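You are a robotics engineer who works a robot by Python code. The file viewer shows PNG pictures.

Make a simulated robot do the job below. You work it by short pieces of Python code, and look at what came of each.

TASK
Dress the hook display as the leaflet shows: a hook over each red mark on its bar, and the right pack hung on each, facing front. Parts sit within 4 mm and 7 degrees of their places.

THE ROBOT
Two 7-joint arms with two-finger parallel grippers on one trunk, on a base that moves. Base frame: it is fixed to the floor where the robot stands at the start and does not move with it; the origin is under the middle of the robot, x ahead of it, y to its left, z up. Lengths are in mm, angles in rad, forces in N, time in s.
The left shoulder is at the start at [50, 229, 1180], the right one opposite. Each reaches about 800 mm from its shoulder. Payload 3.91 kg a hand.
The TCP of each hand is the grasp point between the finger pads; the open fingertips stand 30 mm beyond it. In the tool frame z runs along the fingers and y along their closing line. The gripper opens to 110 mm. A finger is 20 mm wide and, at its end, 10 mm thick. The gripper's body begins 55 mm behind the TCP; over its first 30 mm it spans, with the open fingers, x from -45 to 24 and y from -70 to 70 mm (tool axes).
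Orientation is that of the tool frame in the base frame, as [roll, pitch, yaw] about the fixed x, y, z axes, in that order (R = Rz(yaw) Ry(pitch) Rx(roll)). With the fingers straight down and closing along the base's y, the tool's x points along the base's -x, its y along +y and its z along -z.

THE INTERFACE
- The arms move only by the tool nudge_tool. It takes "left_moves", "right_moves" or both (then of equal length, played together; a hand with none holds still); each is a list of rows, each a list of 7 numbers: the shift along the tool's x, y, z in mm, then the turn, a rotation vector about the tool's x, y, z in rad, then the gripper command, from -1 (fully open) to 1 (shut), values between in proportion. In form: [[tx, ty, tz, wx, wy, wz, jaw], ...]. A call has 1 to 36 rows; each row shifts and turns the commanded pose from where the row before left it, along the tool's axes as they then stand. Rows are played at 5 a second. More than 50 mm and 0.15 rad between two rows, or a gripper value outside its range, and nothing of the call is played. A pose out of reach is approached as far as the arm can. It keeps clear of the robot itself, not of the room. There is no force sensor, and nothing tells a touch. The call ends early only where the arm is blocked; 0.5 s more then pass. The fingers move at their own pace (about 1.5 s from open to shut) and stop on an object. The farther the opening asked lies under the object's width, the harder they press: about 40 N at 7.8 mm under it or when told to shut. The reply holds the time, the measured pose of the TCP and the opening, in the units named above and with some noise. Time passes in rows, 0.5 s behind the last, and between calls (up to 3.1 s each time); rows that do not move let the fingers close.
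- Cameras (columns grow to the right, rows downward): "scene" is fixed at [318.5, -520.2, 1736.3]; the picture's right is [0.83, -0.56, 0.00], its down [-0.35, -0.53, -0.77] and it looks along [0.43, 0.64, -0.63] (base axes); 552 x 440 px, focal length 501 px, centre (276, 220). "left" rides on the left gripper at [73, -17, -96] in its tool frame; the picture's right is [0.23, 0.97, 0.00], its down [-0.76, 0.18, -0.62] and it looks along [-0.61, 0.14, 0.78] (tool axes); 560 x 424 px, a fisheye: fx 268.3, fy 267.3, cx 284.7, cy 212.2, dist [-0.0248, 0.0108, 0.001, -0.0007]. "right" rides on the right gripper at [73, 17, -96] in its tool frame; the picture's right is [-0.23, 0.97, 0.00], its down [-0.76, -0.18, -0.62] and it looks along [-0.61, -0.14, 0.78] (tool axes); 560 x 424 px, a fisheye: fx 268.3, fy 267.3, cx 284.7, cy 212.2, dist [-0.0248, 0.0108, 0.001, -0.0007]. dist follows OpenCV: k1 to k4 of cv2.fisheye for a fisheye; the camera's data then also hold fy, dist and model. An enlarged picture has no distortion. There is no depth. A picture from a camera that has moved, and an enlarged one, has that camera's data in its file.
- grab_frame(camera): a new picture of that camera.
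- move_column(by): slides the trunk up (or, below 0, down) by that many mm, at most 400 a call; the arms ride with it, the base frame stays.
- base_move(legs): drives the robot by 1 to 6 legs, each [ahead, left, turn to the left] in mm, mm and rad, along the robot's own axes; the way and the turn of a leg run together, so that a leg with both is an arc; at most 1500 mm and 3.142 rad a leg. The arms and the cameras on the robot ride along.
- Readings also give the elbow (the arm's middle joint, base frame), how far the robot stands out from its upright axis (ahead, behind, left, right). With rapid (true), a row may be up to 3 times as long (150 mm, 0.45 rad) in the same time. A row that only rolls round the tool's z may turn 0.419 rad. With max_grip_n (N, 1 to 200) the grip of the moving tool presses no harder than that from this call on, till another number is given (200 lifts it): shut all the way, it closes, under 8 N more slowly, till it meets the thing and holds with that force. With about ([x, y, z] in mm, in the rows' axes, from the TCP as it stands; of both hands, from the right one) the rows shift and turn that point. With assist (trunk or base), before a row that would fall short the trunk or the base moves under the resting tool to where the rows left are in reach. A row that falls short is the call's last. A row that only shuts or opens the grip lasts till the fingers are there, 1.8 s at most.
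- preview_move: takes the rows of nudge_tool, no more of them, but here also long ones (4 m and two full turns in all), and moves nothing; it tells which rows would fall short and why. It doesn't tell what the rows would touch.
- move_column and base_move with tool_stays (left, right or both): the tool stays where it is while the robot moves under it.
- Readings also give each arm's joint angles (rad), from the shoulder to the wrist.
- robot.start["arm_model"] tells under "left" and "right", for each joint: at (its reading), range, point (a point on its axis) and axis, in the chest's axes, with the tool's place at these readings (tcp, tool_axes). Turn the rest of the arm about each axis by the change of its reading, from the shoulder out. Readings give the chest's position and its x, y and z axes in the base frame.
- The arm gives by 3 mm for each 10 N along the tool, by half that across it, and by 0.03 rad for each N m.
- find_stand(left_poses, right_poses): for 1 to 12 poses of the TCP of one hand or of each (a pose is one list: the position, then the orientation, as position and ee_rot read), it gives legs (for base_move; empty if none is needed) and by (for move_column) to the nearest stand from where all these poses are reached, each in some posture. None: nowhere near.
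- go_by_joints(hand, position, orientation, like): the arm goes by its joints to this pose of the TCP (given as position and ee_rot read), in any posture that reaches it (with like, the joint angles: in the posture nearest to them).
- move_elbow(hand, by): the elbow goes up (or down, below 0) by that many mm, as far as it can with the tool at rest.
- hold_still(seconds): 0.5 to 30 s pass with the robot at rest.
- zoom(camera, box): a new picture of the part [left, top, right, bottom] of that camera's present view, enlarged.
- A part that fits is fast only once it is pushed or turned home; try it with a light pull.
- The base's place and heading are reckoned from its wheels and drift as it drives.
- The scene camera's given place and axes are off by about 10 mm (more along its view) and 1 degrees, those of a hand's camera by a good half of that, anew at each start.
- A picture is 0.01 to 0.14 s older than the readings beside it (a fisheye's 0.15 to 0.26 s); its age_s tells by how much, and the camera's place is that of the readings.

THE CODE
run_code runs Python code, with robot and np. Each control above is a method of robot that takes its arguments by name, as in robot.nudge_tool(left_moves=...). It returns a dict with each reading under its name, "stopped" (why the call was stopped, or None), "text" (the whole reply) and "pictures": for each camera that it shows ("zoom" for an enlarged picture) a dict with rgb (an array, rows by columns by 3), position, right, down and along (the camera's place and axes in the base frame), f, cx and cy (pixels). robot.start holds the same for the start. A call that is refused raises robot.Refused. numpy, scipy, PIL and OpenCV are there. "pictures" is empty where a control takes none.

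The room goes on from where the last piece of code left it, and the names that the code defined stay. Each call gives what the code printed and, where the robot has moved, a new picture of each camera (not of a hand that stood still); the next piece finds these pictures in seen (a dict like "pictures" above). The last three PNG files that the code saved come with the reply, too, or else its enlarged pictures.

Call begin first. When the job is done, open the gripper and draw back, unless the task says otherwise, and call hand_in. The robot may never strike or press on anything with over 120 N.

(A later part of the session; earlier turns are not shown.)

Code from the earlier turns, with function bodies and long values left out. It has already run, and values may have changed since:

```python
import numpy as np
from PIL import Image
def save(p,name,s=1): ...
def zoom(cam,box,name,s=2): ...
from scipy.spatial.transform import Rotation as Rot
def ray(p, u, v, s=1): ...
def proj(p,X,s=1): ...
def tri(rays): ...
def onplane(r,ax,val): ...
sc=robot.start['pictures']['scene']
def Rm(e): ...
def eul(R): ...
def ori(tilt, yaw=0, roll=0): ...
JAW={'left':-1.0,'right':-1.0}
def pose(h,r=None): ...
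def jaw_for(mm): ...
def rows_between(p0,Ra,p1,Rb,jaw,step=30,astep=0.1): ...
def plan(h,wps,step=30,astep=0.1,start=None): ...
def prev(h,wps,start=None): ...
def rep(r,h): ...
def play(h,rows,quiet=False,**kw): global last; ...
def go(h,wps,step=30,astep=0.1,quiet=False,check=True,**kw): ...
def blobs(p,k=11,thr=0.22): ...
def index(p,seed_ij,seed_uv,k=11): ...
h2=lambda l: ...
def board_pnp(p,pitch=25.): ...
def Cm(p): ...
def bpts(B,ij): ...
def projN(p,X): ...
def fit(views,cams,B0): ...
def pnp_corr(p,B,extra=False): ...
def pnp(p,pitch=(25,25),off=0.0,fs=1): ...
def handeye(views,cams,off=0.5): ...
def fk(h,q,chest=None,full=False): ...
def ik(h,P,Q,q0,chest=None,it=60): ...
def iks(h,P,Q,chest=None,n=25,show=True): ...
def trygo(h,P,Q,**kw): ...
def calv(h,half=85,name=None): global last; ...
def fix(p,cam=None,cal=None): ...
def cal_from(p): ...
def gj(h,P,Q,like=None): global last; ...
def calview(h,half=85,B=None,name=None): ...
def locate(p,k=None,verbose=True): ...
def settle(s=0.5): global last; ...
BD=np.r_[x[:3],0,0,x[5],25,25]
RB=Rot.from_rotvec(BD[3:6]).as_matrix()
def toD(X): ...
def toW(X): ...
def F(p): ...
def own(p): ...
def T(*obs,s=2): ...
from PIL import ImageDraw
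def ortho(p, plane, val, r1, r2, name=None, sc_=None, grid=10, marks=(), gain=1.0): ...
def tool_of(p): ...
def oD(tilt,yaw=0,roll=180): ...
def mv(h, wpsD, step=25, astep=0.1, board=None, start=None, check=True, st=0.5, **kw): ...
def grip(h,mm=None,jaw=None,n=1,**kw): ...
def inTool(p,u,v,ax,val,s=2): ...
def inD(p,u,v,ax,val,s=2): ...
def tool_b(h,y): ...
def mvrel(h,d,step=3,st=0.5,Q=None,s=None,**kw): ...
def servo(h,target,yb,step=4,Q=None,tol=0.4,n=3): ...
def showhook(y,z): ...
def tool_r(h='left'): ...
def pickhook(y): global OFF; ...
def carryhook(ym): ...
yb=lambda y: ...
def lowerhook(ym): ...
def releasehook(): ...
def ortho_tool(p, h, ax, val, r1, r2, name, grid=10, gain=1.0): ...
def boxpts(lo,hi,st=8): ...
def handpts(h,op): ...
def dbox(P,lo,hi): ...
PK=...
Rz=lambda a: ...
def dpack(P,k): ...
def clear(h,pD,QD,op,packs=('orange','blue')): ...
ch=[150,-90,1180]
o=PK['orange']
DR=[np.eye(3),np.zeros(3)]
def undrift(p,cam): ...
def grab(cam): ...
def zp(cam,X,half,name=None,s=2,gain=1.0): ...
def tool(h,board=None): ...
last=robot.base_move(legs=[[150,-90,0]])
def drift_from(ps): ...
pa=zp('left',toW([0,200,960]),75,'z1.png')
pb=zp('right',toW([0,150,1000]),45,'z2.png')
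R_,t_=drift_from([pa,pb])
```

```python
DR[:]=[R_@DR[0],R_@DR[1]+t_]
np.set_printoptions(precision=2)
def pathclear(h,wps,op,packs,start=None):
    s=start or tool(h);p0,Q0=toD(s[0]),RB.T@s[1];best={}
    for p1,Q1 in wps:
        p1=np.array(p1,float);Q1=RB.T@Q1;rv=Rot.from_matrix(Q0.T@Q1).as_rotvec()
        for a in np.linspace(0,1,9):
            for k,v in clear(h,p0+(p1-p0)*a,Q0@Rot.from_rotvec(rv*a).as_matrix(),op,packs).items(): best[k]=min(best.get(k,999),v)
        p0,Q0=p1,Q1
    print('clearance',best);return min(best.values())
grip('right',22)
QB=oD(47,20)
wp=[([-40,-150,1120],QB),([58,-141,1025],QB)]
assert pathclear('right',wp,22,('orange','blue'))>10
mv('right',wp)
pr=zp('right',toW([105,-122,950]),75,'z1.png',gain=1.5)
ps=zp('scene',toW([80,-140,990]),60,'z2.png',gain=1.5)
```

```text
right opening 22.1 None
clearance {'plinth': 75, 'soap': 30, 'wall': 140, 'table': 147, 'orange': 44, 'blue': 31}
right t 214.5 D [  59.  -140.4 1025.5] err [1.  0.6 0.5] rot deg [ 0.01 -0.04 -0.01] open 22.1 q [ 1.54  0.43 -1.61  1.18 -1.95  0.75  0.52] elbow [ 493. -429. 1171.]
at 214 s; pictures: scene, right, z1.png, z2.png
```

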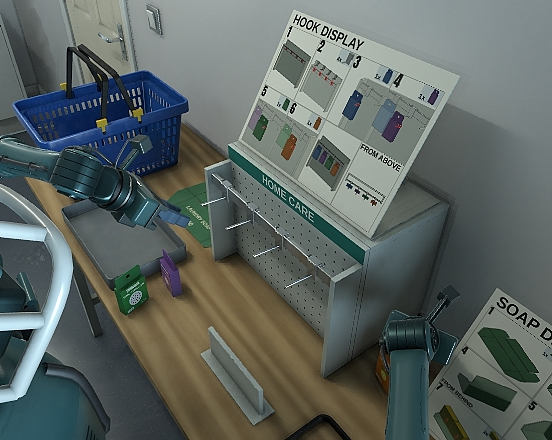

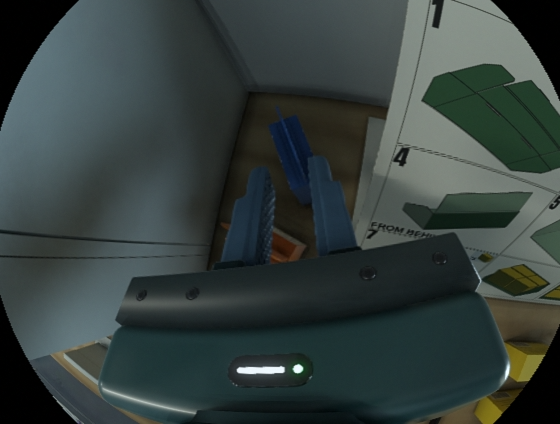

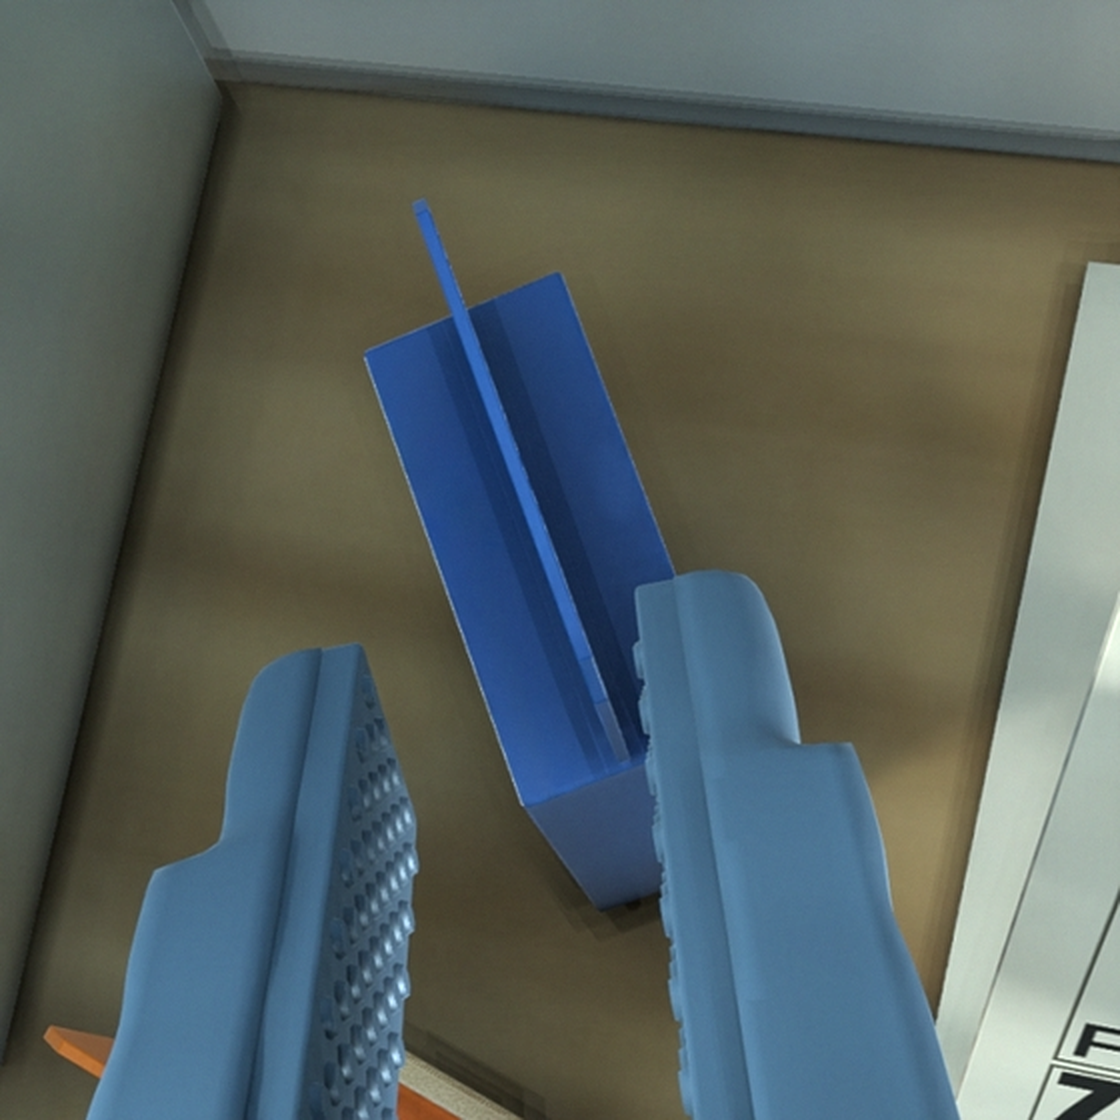

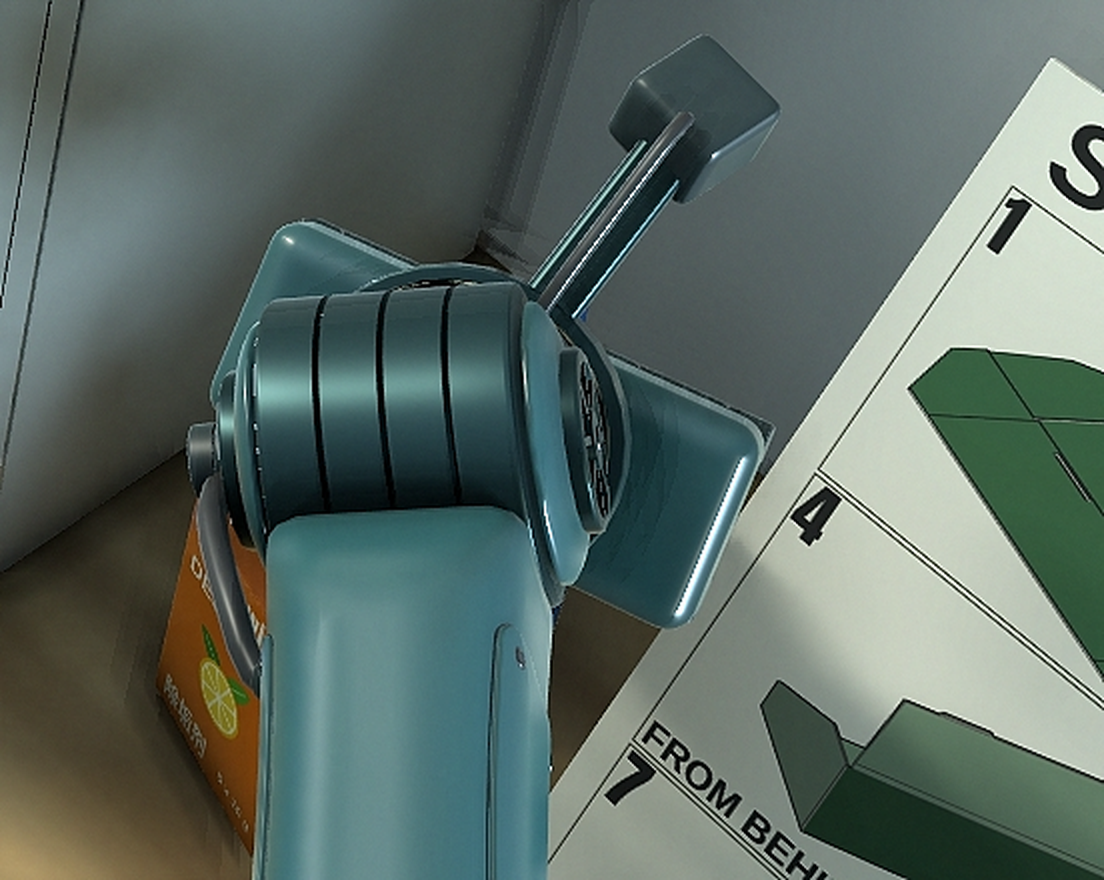

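```python
A,B_,C_=[inD(pr,u_,v_,2,940.3) for u_,v_ in [(365,352),(559,272),(524,805)]]
cb=(B_+C_)/2;ub=(A-C_)/np.linalg.norm(A-C_);print(A,B_,C_,'centre',cb,'dir',np.degrees(np.arctan2(ub[1],ub[0])),np.linalg.norm(A-C_),np.linalg.norm(A-B_))
PK['blue']['c']=cb[:2]
QB=oD(47,24)
# pad contact centre about 16 mm from the pack's middle, on the tab's plane
tipc=np.r_[(cb-ub*17)[:2],0]+Rz(24)[:,0]*6+[0,0,945+7.3];pB=tipc-(RB.T@QB)[:,2]*30;print(pB)
wp=[(pB+[-8,-3.5,22],QB),(pB,QB)]
pathclear('right',wp,22,('orange','blue'))
mv('right',wp[:1],step=12)
mv('right',wp[1:],step=6)
pr=zp('right',toW([105,-122,950]),85,'z1.png',gain=1.5)
ps=zp('scene',toW([80,-140,990]),60,'z2.png',gain=1.5)
```

```text
[138.65 -88.68 940.3 ] [ 152.49 -112.19  940.3 ] [  82.52 -121.77  940.3 ] centre [ 117.5  -116.98  940.3 ] dir 30.526055569893742 65.1559682900161 27.278711059323236
[  88.3  -132.1   972.76]
clearance {'plinth': 70, 'soap': 15, 'wall': 109, 'table': 95, 'orange': 17, 'blue': 5}
right t 216.1 D [  80.2 -135.7  994.9] err [-0.1 -0.1  0.1] rot deg [-0.14  0.14 -0.04] open 22.1 q [ 1.47  0.34 -1.58  0.98 -1.82  0.68  0.27] elbow [ 500. -401. 1156.]
right t 217.9 D [  87.3 -132.6  972.9] err [-1.  -0.5  0.2] rot deg [ 0.39 -0.08 -0.12] open 22.1 q [ 1.42  0.3  -1.57  0.9  -1.8   0.63  0.22] elbow [ 503. -393. 1143.]
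at 218 s; pictures: scene, right, z1.png, z2.png
```

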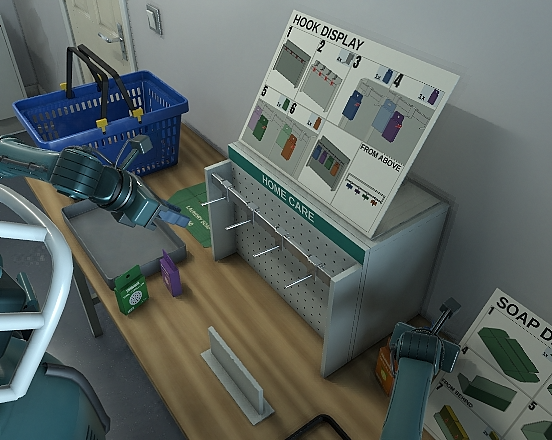

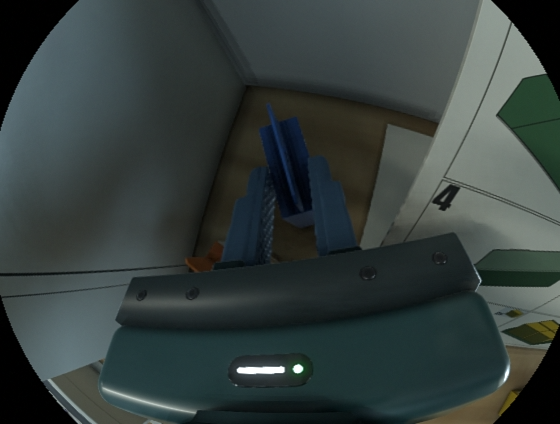

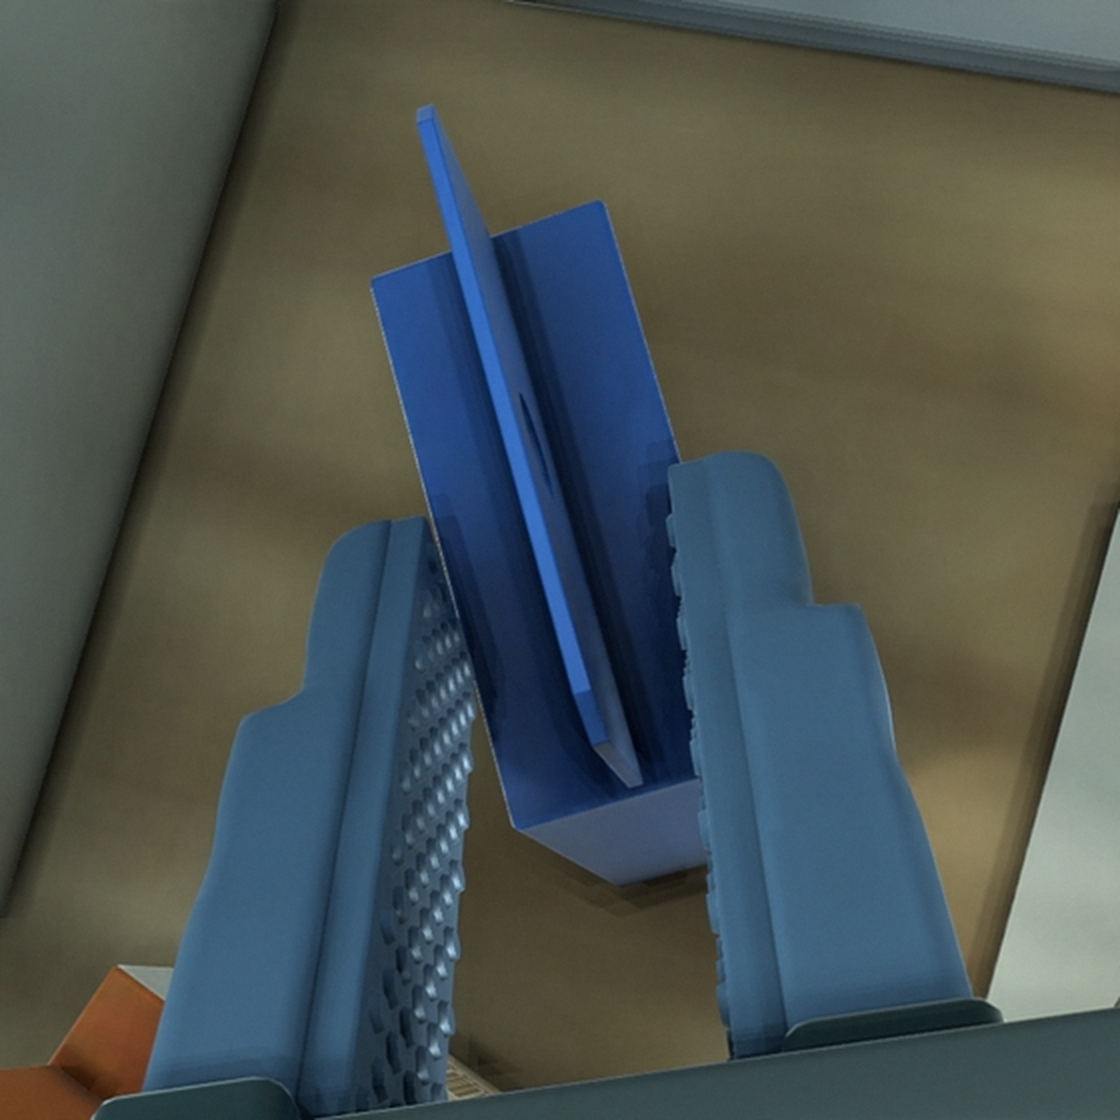

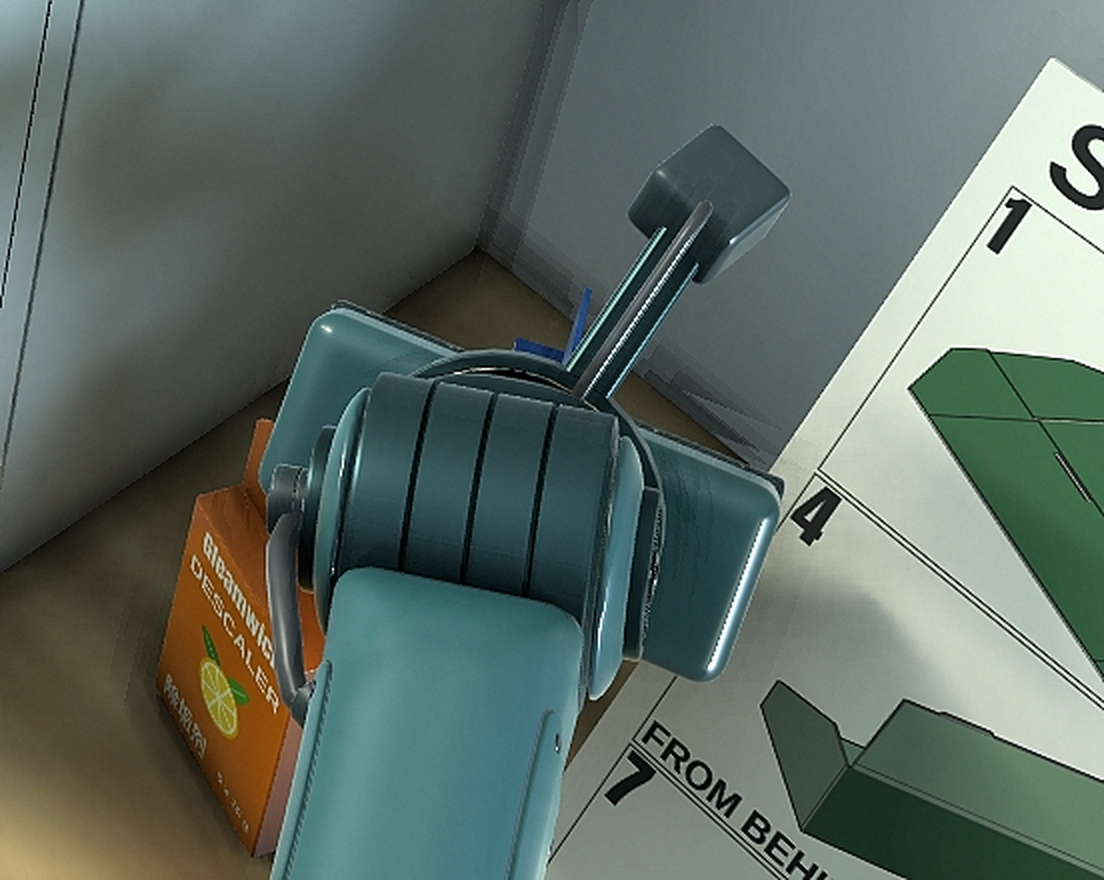

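```python
def slowgrip(h,a,b,n=8,**kw):
    rows=[[0,0,0,0,0,0,jaw_for(v)] for v in np.linspace(a,b,n+1)[1:]];JAW[h]=jaw_for(b)
    r=play(h,rows,True,**kw);print(h,'opening',r[h+'_opening'],r['stopped'])
slowgrip('right',22,0,7);settle()
gB=toD(tool('right')[0]);print(gB,last['right_opening'])
pr0=zp('right',toW([105,-122,950]),85,'z1.png',gain=1.5)
mvrel('right',[0,0,25],step=5)
pr=zp('right',toW([105,-122,975]),85,'z2.png',gain=1.5);print(last['right_opening'])
```

```text
right opening 1.4 None
[  87.37 -132.65  972.92] 1.3
1.3
at 222 s; pictures: scene, right, z1.png, z2.png
```

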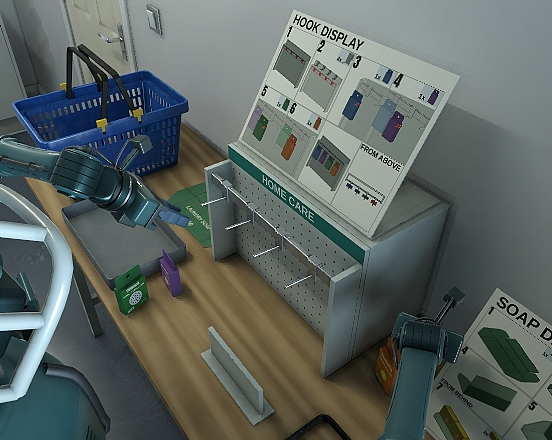

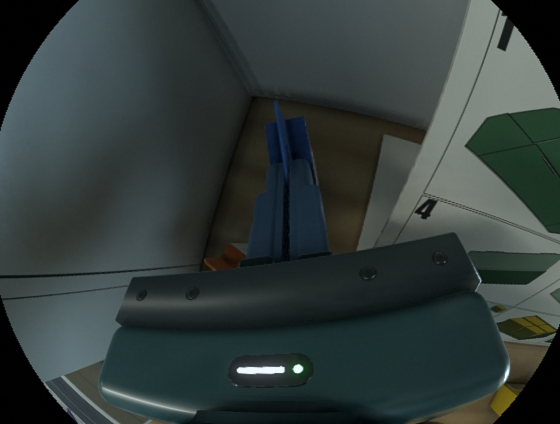

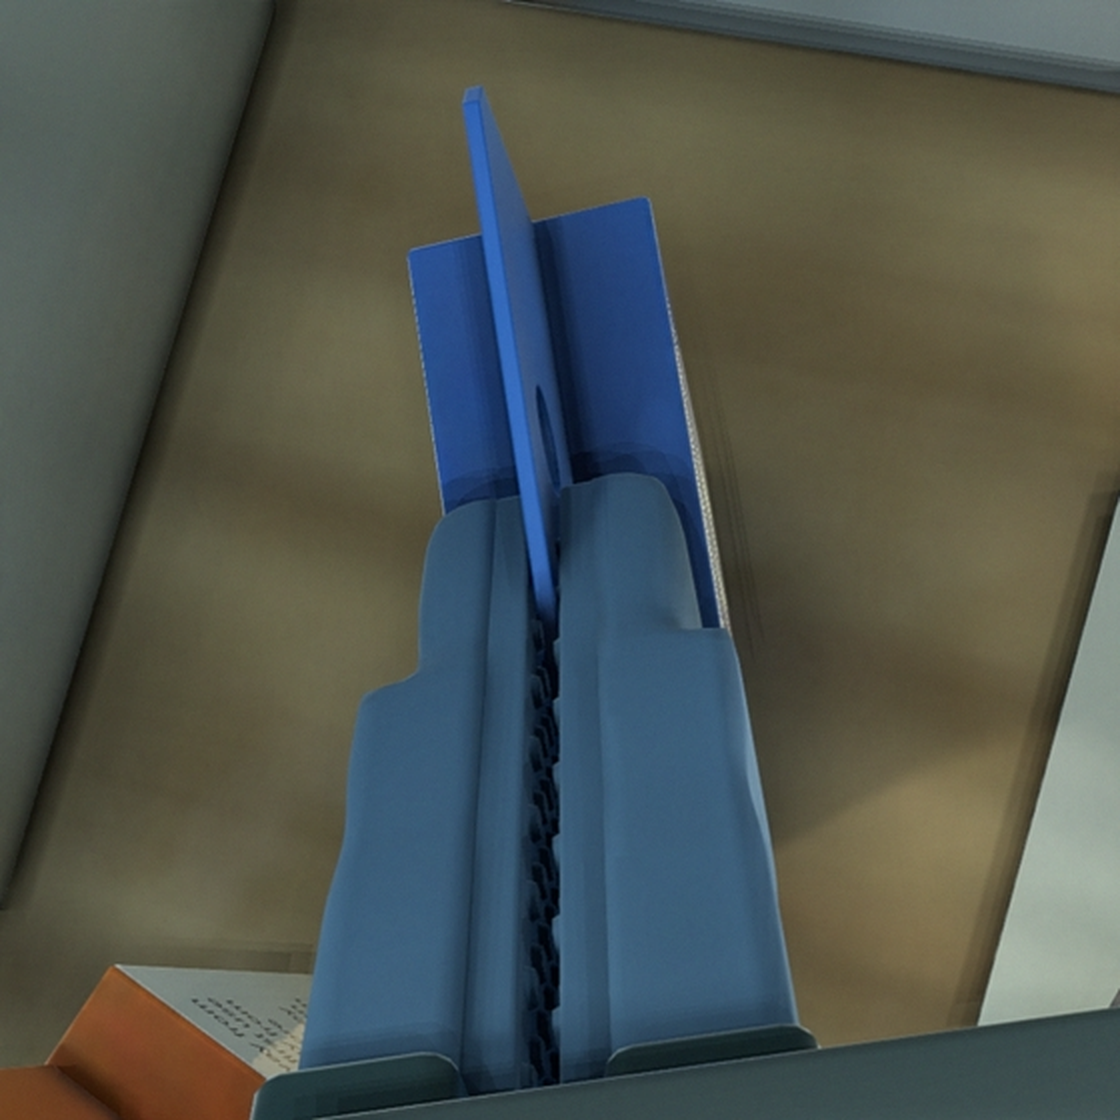

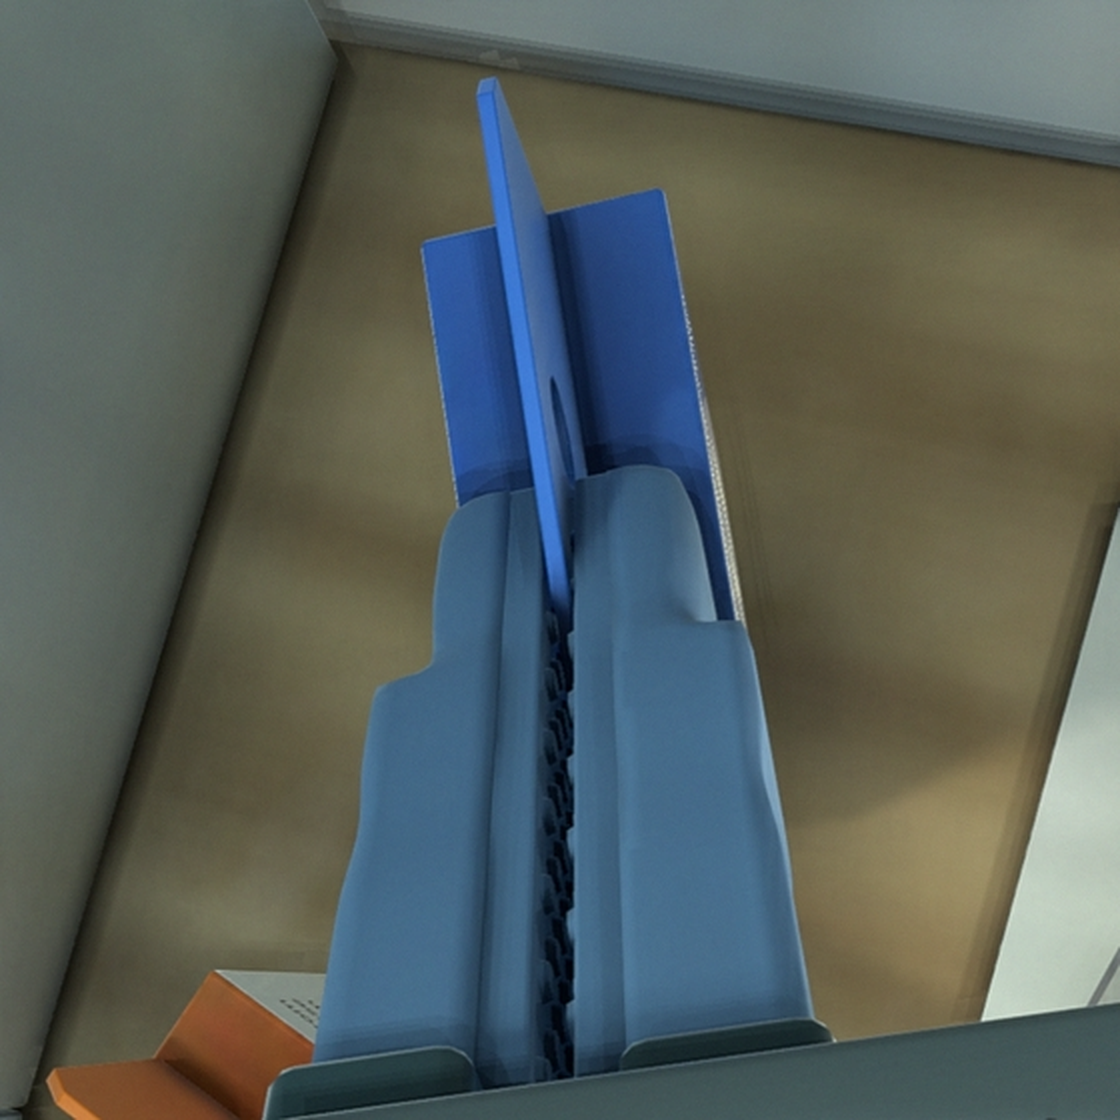

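```python
_clear=clear
def clear(h,pD,QD,op,packs=('orange','blue')):
    out=_clear(h,pD,QD,op,packs);b,f=handpts(h,op);P=np.vstack([b,f])@QD.T+pD
    out['rack']=round(float(min(dbox(P,[-219,-12,850],[-207,172,936]).min(),dbox(P,[-239,-20,850],[-187,181,853]).min())))
    out['pegs']=round(float(min([dbox(P,[-119,y-3,1086],[-55,y+3,1097]).min() for y in (50,150,250,350)]+[dbox(P,[-58,-10,1082],[-42,410,1126]).min(),dbox(P,[-65,410,850],[0,422,1132]).min()])))
    return out
wp=[([85,-128,1060],QB),([70,-128,1115],QB),([-170,-150,1115],QB)]
assert pathclear('right',wp,3,('orange',))>10
mv('right',wp,step=20)
for cc in ([-135,-25],[-135,-35]):
  for th in (-60,-70):
    pT=np.r_[cc,0]-Rz(th)[:,0]*32+[0,0,gB[2]];print(cc,th,pT,clear('right',pT,ori(47,th,180),24,()))
    print(prev('right',[(toW([-190,-60,1080]),oD(47,th)),(toW(pT),oD(47,th))])['text'])
    for tilt in (40,50):
        Q=ori(tilt,th+90,180);pp=np.r_[cc,0]+Rz(th+90)[:,0]*10+[0,0,902]-Q[:,2]*30;print('   regrasp',tilt,pp,clear('left',pp,Q,86,()))
```

```text
clearance {'plinth': 65, 'soap': 26, 'wall': 113, 'table': 119, 'orange': 37, 'rack': 199, 'pegs': 93}
right t 226.7 D [-168.5 -150.  1115.7] err [1.5 0.  0.7] rot deg [-0.24  0.08  0.35] open 1.3 q [ 1.74  0.92 -1.54  2.21 -2.02  1.11  0.95] elbow [ 405. -552. 1218.]
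[-135, -25] -60 [-151.      2.71  972.92] {'plinth': 53, 'soap': 239, 'wall': 347, 'table': 95, 'rack': 41, 'pegs': 40}
every row is in reach
   regrasp 40 [-143.04  -29.64  924.98] {'plinth': 46, 'soap': 169, 'wall': 325, 'table': 46, 'rack': 12, 'pegs': 54}
   regrasp 50 [-146.24  -31.49  921.28] {'plinth': 47, 'soap': 168, 'wall': 326, 'table': 44, 'rack': 2, 'pegs': 80}
[-135, -25] -70 [-145.94    5.07  972.92] {'plinth': 50, 'soap': 236, 'wall': 334, 'table': 95, 'rack': 42, 'pegs': 34}
every row is in reach
   regrasp 40 [-143.72  -28.18  924.98] {'plinth': 54, 'soap': 170, 'wall': 332, 'table': 46, 'rack': 8, 'pegs': 49}
   regrasp 50 [-147.2   -29.44  921.28] {'plinth': 55, 'soap': 171, 'wall': 333, 'table': 44, 'rack': 2, 'pegs': 73}
[-135, -35] -60 [-151.     -7.29  972.92] {'plinth': 53, 'soap': 232, 'wall': 347, 'table': 95, 'rack': 41, 'pegs': 34}
every row is in reach
   regrasp 40 [-143.04  -39.64  924.98] {'plinth': 53, 'soap': 163, 'wall': 325, 'table': 46, 'rack': 12, 'pegs': 61}
   regrasp 50 [-146.24  -41.49  921.28] {'plinth': 54, 'soap': 162, 'wall': 326, 'table': 44, 'rack': 2, 'pegs': 86}
[-135, -35] -70 [-145.94   -4.93  972.92] {'plinth': 50, 'soap': 228, 'wall': 334, 'table': 95, 'rack': 42, 'pegs': 29}
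every row is in reach
   regrasp 40 [-143.72  -38.18  924.98] {'plinth': 61, 'soap': 164, 'wall': 332, 'table': 46, 'rack': 16, 'pegs': 56}
   regrasp 50 [-147.2   -39.44  921.28] {'plinth': 62, 'soap': 165, 'wall': 333, 'table': 44, 'rack': 3, 'pegs': 79}
at 227 s; pictures: scene, right
```

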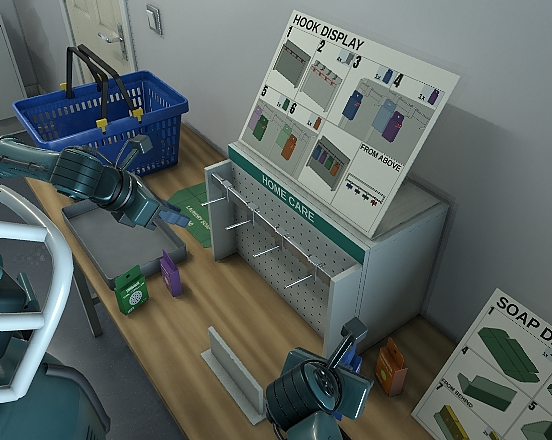

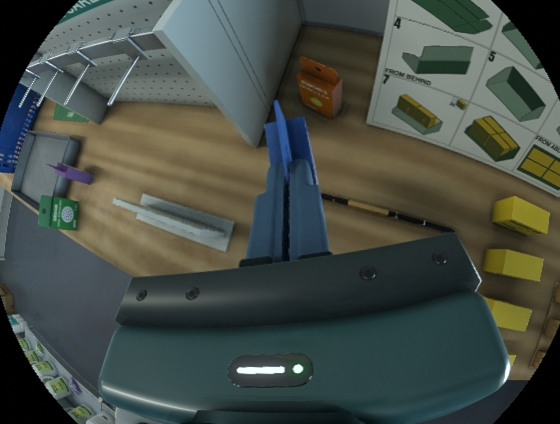

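```python
mv('left',[([-250,340,1170],oD(60,-35))])
th=-62;QP=oD(47,th);pT=np.r_[-130,-30,0]-Rz(th)[:,0]*32+[0,0,gB[2]]
wp=[([-200,-70,1090],oD(47,-30)),([-185,-30,1050],QP),(pT+[0,0,30],QP),(pT+[0,0,8],QP)]
assert pathclear('right',wp,3,('orange',))>15
mv('right',wp,step=15,astep=0.08)
pr=zp('right',toW([-130,-30,950]),100,'z1.png',gain=1.2)
ps=zp('scene',toW([-130,-30,900]),55,'z2.png',gain=1.2)
pl=zp('left',toW([-130,-30,900]),45,'z3.png',gain=1.2)
```

```text
PREVIEW left hand would fall short: row 2 (row 2: joint 7 at its end (1 is at the shoulder); short by 25.0 mm and 0.14 rad; another posture of the arm reaches the last pose; with assist the robot looks for a place from which the rows are in reach)
Traceback (most recent call last):
  File "code55", line 1, in <module>
    mv('left',[([-250,340,1170],oD(60,-35))])
    ~~^^^^^^^^^^^^^^^^^^^^^^^^^^^^^^^^^^^^^^^
  File "code26", line 28, in mv
    print('PREVIEW',t);raise RuntimeError('not in reach')
                       ^^^^^^^^^^^^^^^^^^^^^^^^^^^^^^^^^^
RuntimeError: not in reach
at 227 s; pictures: scene
```

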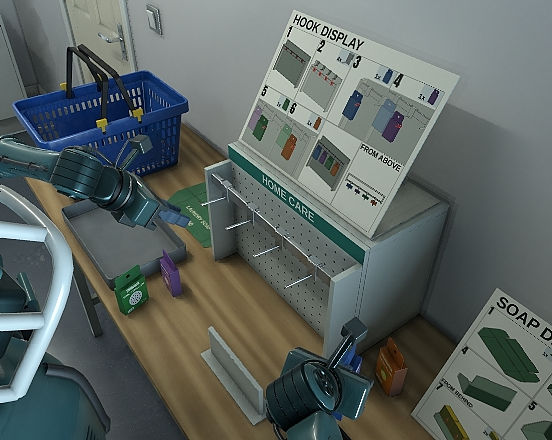

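```python
mv('left',[([-240,330,1190],oD(48,-10))])
th=-62;QP=oD(47,th);pT=np.r_[-130,-30,0]-Rz(th)[:,0]*32+[0,0,gB[2]]
wp=[([-200,-70,1090],oD(47,-30)),([-185,-30,1050],QP),(pT+[0,0,30],QP),(pT+[0,0,8],QP)]
assert pathclear('right',wp,3,('orange',))>15
mv('right',wp,step=15,astep=0.08)
pr=zp('right',toW([-130,-30,950]),100,'z1.png',gain=1.2)
ps=zp('scene',toW([-130,-30,900]),55,'z2.png',gain=1.2)
pl=zp('left',toW([-130,-30,900]),45,'z3.png',gain=1.2)
```

```text
left t 228.4 D [-239.5  332.2 1190.5] err [0.5 2.2 0.5] rot deg [-0.03  0.02 -0.01] open 23.5 q [ 2.29  1.72 -1.66  2.35  1.51 -1.36 -2.58] elbow [ 186.  450. 1167.]
clearance {'plinth': 56, 'soap': 237, 'wall': 340, 'table': 103, 'orange': 162, 'rack': 50, 'pegs': 7}
Traceback (most recent call last):
  File "code56", line 4, in <module>
    assert pathclear('right',wp,3,('orange',))>15
           ^^^^^^^^^^^^^^^^^^^^^^^^^^^^^^^^^^^^^^
AssertionError
at 228 s; pictures: scene, left
```

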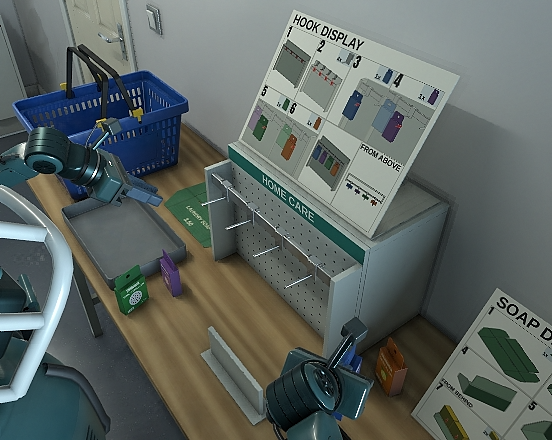

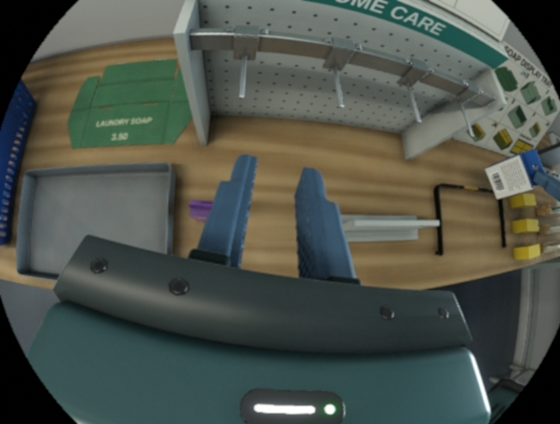

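```python
wp=[([-200,-70,1090],oD(47,-30)),([-185,-45,1065],QP),([-172,-25,992],QP),(pT+[0,0,8],QP)]
assert pathclear('right',wp,3,('orange',))>15
mv('right',wp,step=15,astep=0.08)
pr=zp('right',toW([-130,-30,950]),100,'z1.png',gain=1.2)
ps=zp('scene',toW([-130,-30,900]),55,'z2.png',gain=1.2)
pl=zp('left',toW([-130,-30,900]),45,'z3.png',gain=1.2)
```

```text
clearance {'plinth': 56, 'soap': 237, 'wall': 340, 'table': 103, 'orange': 162, 'rack': 50, 'pegs': 24}
right t 235.0 D [-144.7   -0.7  980.2] err [ 0.3  1.  -0.7] rot deg [ 0.12 -0.05  0.05] open 1.3 q [ 1.79 -0.35 -2.14  1.15 -1.63  1.72  2.44] elbow [ 482. -196. 1237.]
at 235 s; pictures: scene, right, z1.png, z2.png, z3.png
```

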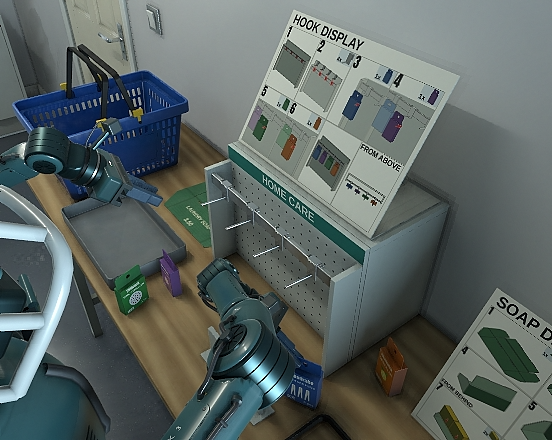

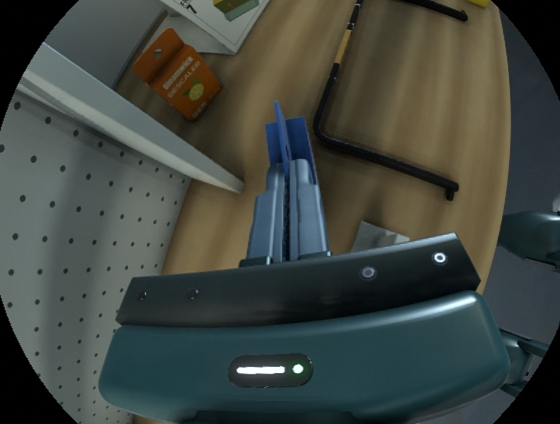

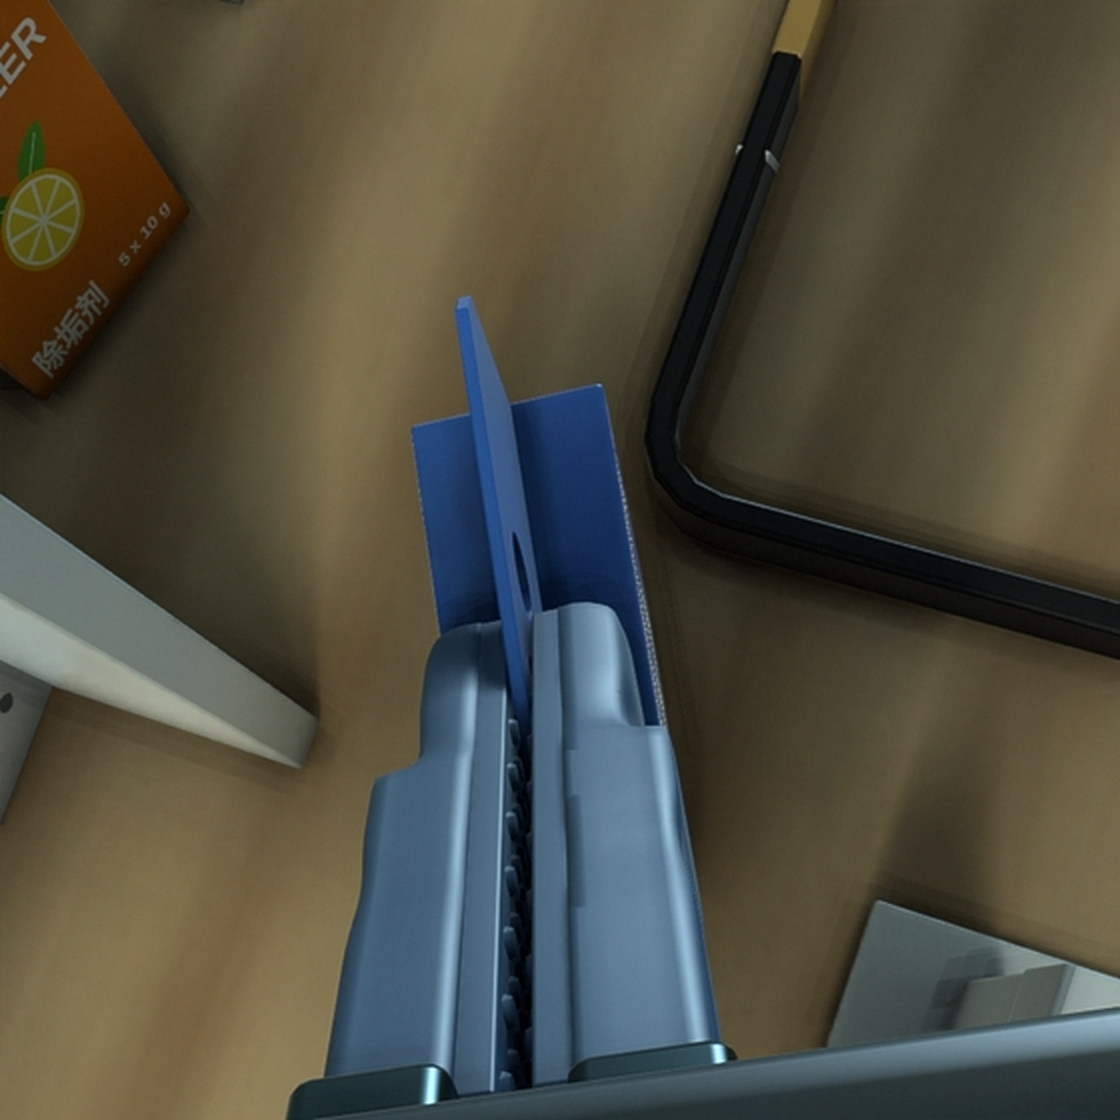

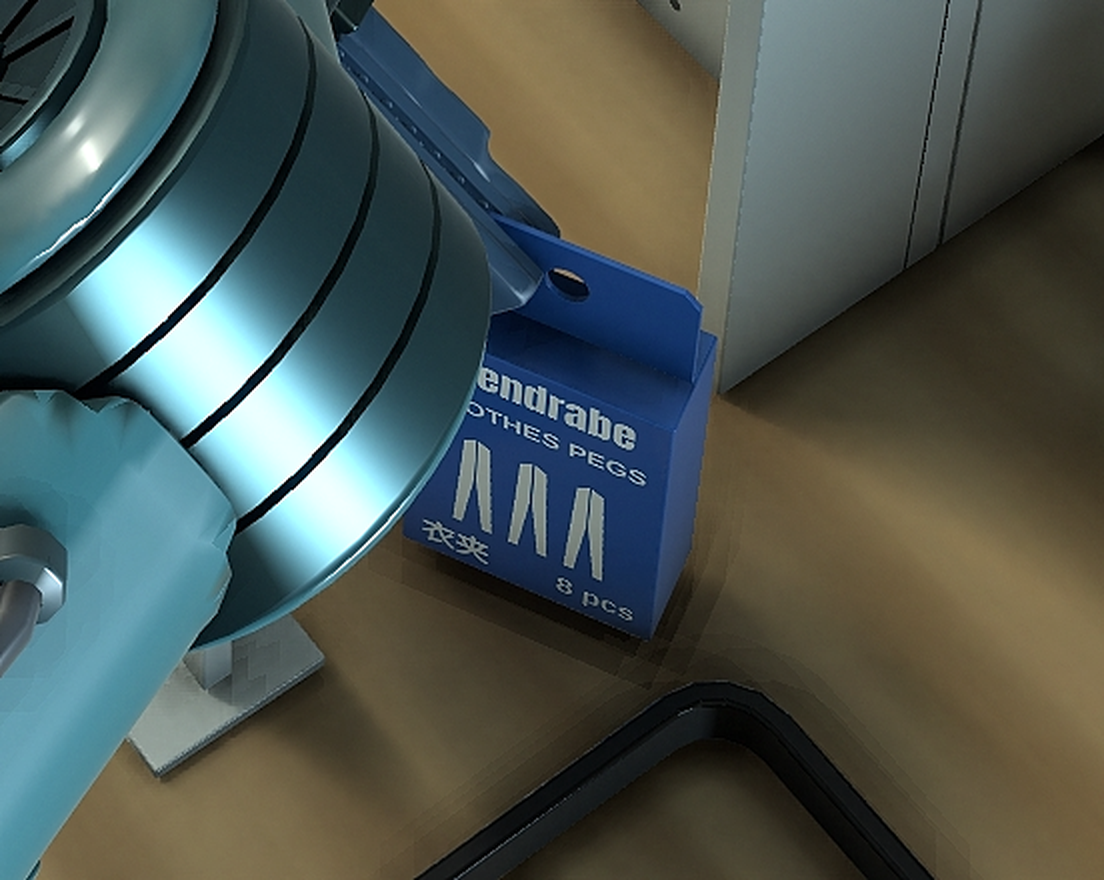

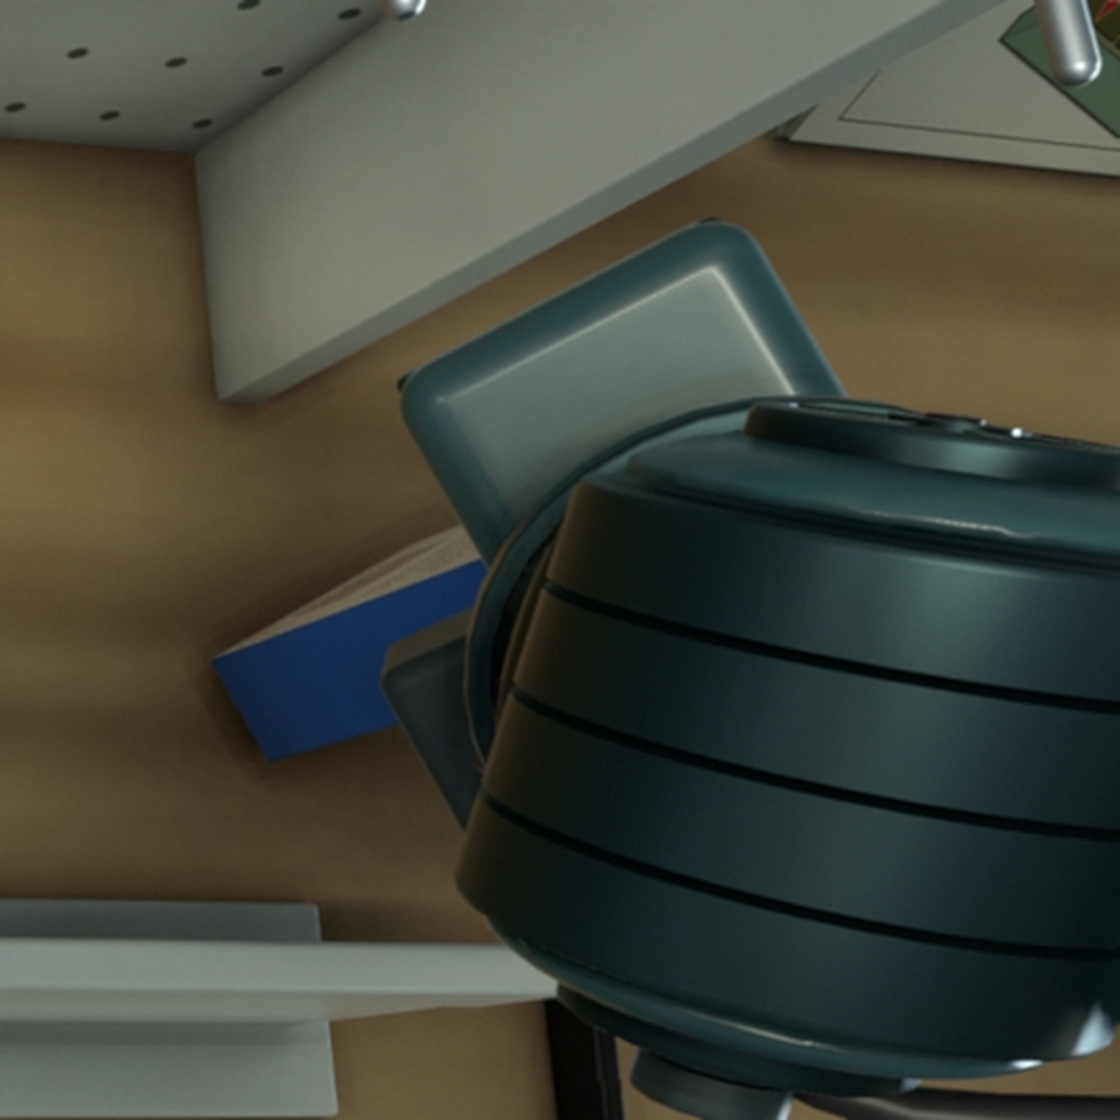

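```python
z0=toD(tool('right')[0])[2]
mvrel('right',[0,0,gB[2]-z0-0.6],step=1.5);print(toD(tool('right')[0]))
slowgrip('right',0,10,6);slowgrip('right',10,40,5);settle()
PK['blue'].update(c=[-129.7,-29],yaw=28)
p0=toD(tool('right')[0]);b=-Rz(th)[:,0]
wp=[(p0+b*22+[-5,0,10],QP),(p0+b*20+[-25,0,32],QP),([-200,-30,1040],QP)]
pathclear('right',wp,40,('blue',))
ps=zp('scene',toW([-130,-30,900]),55,'z2.png',gain=1.2)
```

```text
[-145.41   -1.34  973.6 ]
right opening 10.0 None
right opening 40.3 None
clearance {'plinth': 40, 'soap': 231, 'wall': 337, 'table': 96, 'blue': 8, 'rack': 33, 'pegs': 33}
at 242 s; pictures: scene, right, z2.png
```

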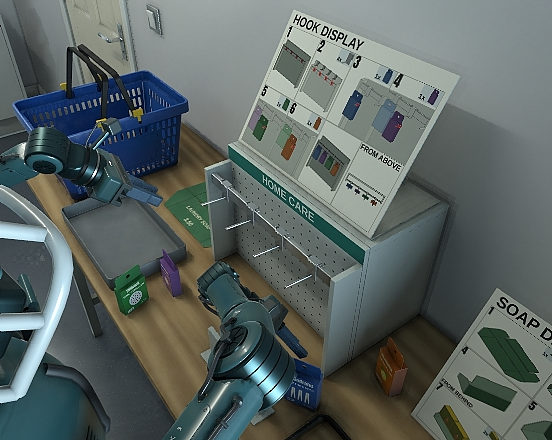

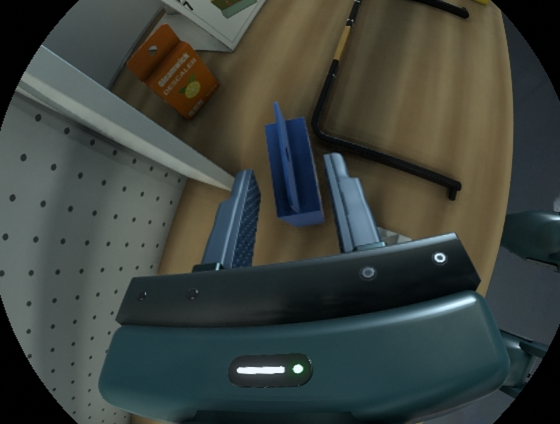

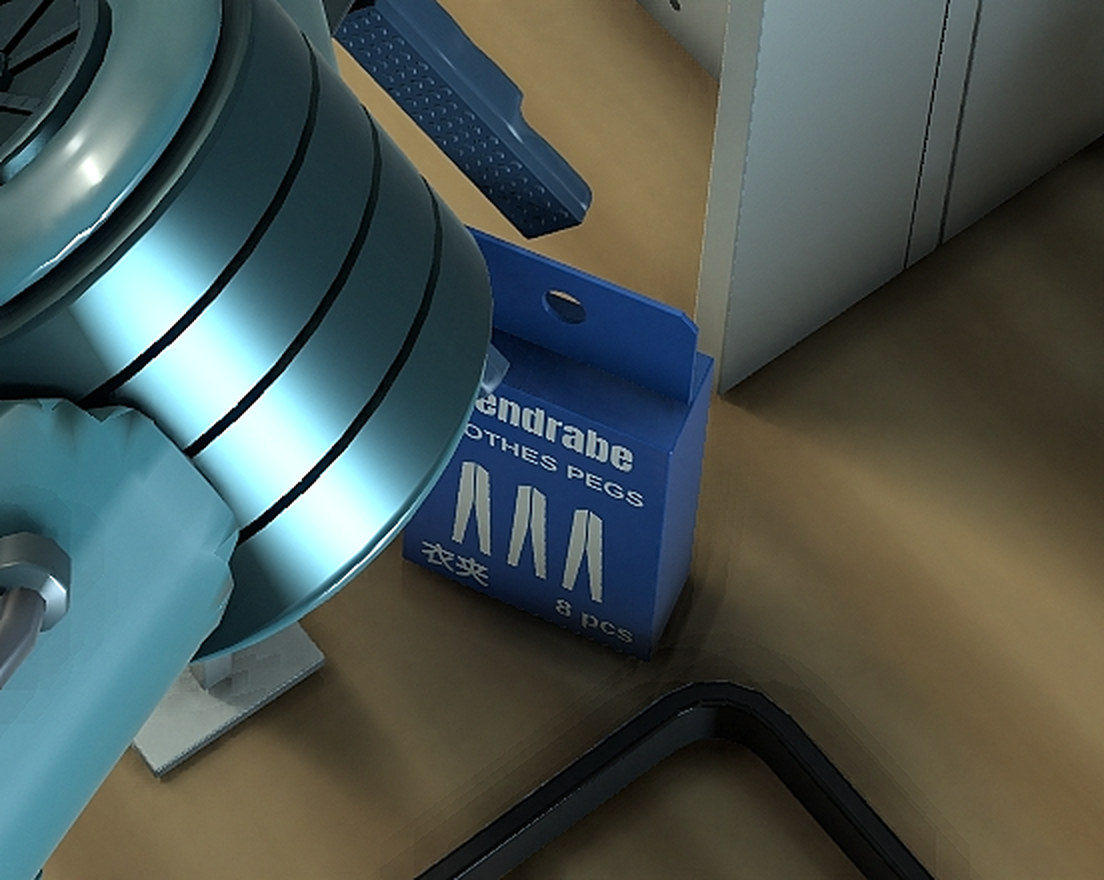

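```python
wp=[(p0+[-9,-3,22],QP),(p0+[-25,-12,40],QP),([-200,-50,1060],QP),([-200,-150,1120],oD(47,-10))]
assert pathclear('right',wp,40,('blue',))>6
mv('right',wp,step=12)
ps=zp('scene',toW([-130,-30,900]),45,'z2.png',gain=1.2)
pr=zp('right',toW([-130,-30,920]),45,'z1.png',gain=1.2)
for P,Q in [([-190,-160,1100],oD(52,70,0)),([-190,-150,1130],oD(90,75,180))]:
    print(P);iks('right',toW(P),Q,None,12)
```

```text
clearance {'plinth': 40, 'soap': 231, 'wall': 337, 'table': 96, 'blue': 3, 'rack': 40, 'pegs': 17}
Traceback (most recent call last):
  File "code59", line 2, in <module>
    assert pathclear('right',wp,40,('blue',))>6
           ^^^^^^^^^^^^^^^^^^^^^^^^^^^^^^^^^^^^
AssertionError
at 242 s; pictures: none, as the robot has not moved
```

```python
wp=[(p0+[-2,2,12],QP),(p0+[-12,0,32],QP),(p0+[-30,-12,44],QP),([-200,-50,1060],QP),([-200,-150,1120],oD(47,-10))]
assert pathclear('right',wp,40,('blue',))>5
mv('right',wp,step=10)
ps=zp('scene',toW([-130,-30,900]),45,'z2.png',gain=1.2)
pr=zp('right',toW([-130,-30,920]),45,'z1.png',gain=1.2)
for P,Q in [([-190,-160,1100],oD(52,70,0)),([-190,-150,1130],oD(90,75,180))]:
    print(P);iks('right',toW(P),Q,None,12)
```

```text
clearance {'plinth': 40, 'soap': 231, 'wall': 337, 'table': 96, 'blue': 8, 'rack': 40, 'pegs': 15}
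right t 247.9 D [-200.4 -151.1 1119.3] err [-0.4 -1.1 -0.7] rot deg [-0.01 -0.14  0.08] open 40.3 q [ 2.28  0.57 -2.04  2.28 -1.98  1.32  1.88] elbow [ 416. -470. 1357.]
[-190, -160, 1100]
   [ 0.96  0.91 -0.69  2.    1.7  -1.2  -0.38] margin 0.51 elbow [ 378. -553. 1082.]
   [ 1.78  1.09 -1.71  2.   -1.02  0.75  2.57] margin 0.43 elbow [ 362. -583. 1216.]
   [-0.68  2.33  0.53  2.   -0.11  0.47  1.84] margin 0.24 elbow [ 356. -535. 1346.]
[-190, -150, 1130]
   [ 1.28  1.15 -1.4   1.95 -0.08  0.58 -1.65] margin 0.56 elbow [ 344. -592. 1147.]
   [ 0.47  0.63 -0.21  1.95 -1.17  1.03 -0.83] margin 0.56 elbow [ 336. -495.  968.]
   [ 0.5   0.72 -0.3   1.95  2.06 -0.94  2.26] margin 0.56 elbow [ 335. -517.  986.]
   [ 1.94  1.08 -2.21  1.95 -2.59 -0.65  0.97] margin 0.27 elbow [ 359. -582. 1232.]
   [-0.95  2.21  0.57  1.95  0.86  0.78 -2.41] margin 0.20 elbow [ 371. -559. 1284.]
at 248 s; pictures: scene, right, z2.png, z1.png
```

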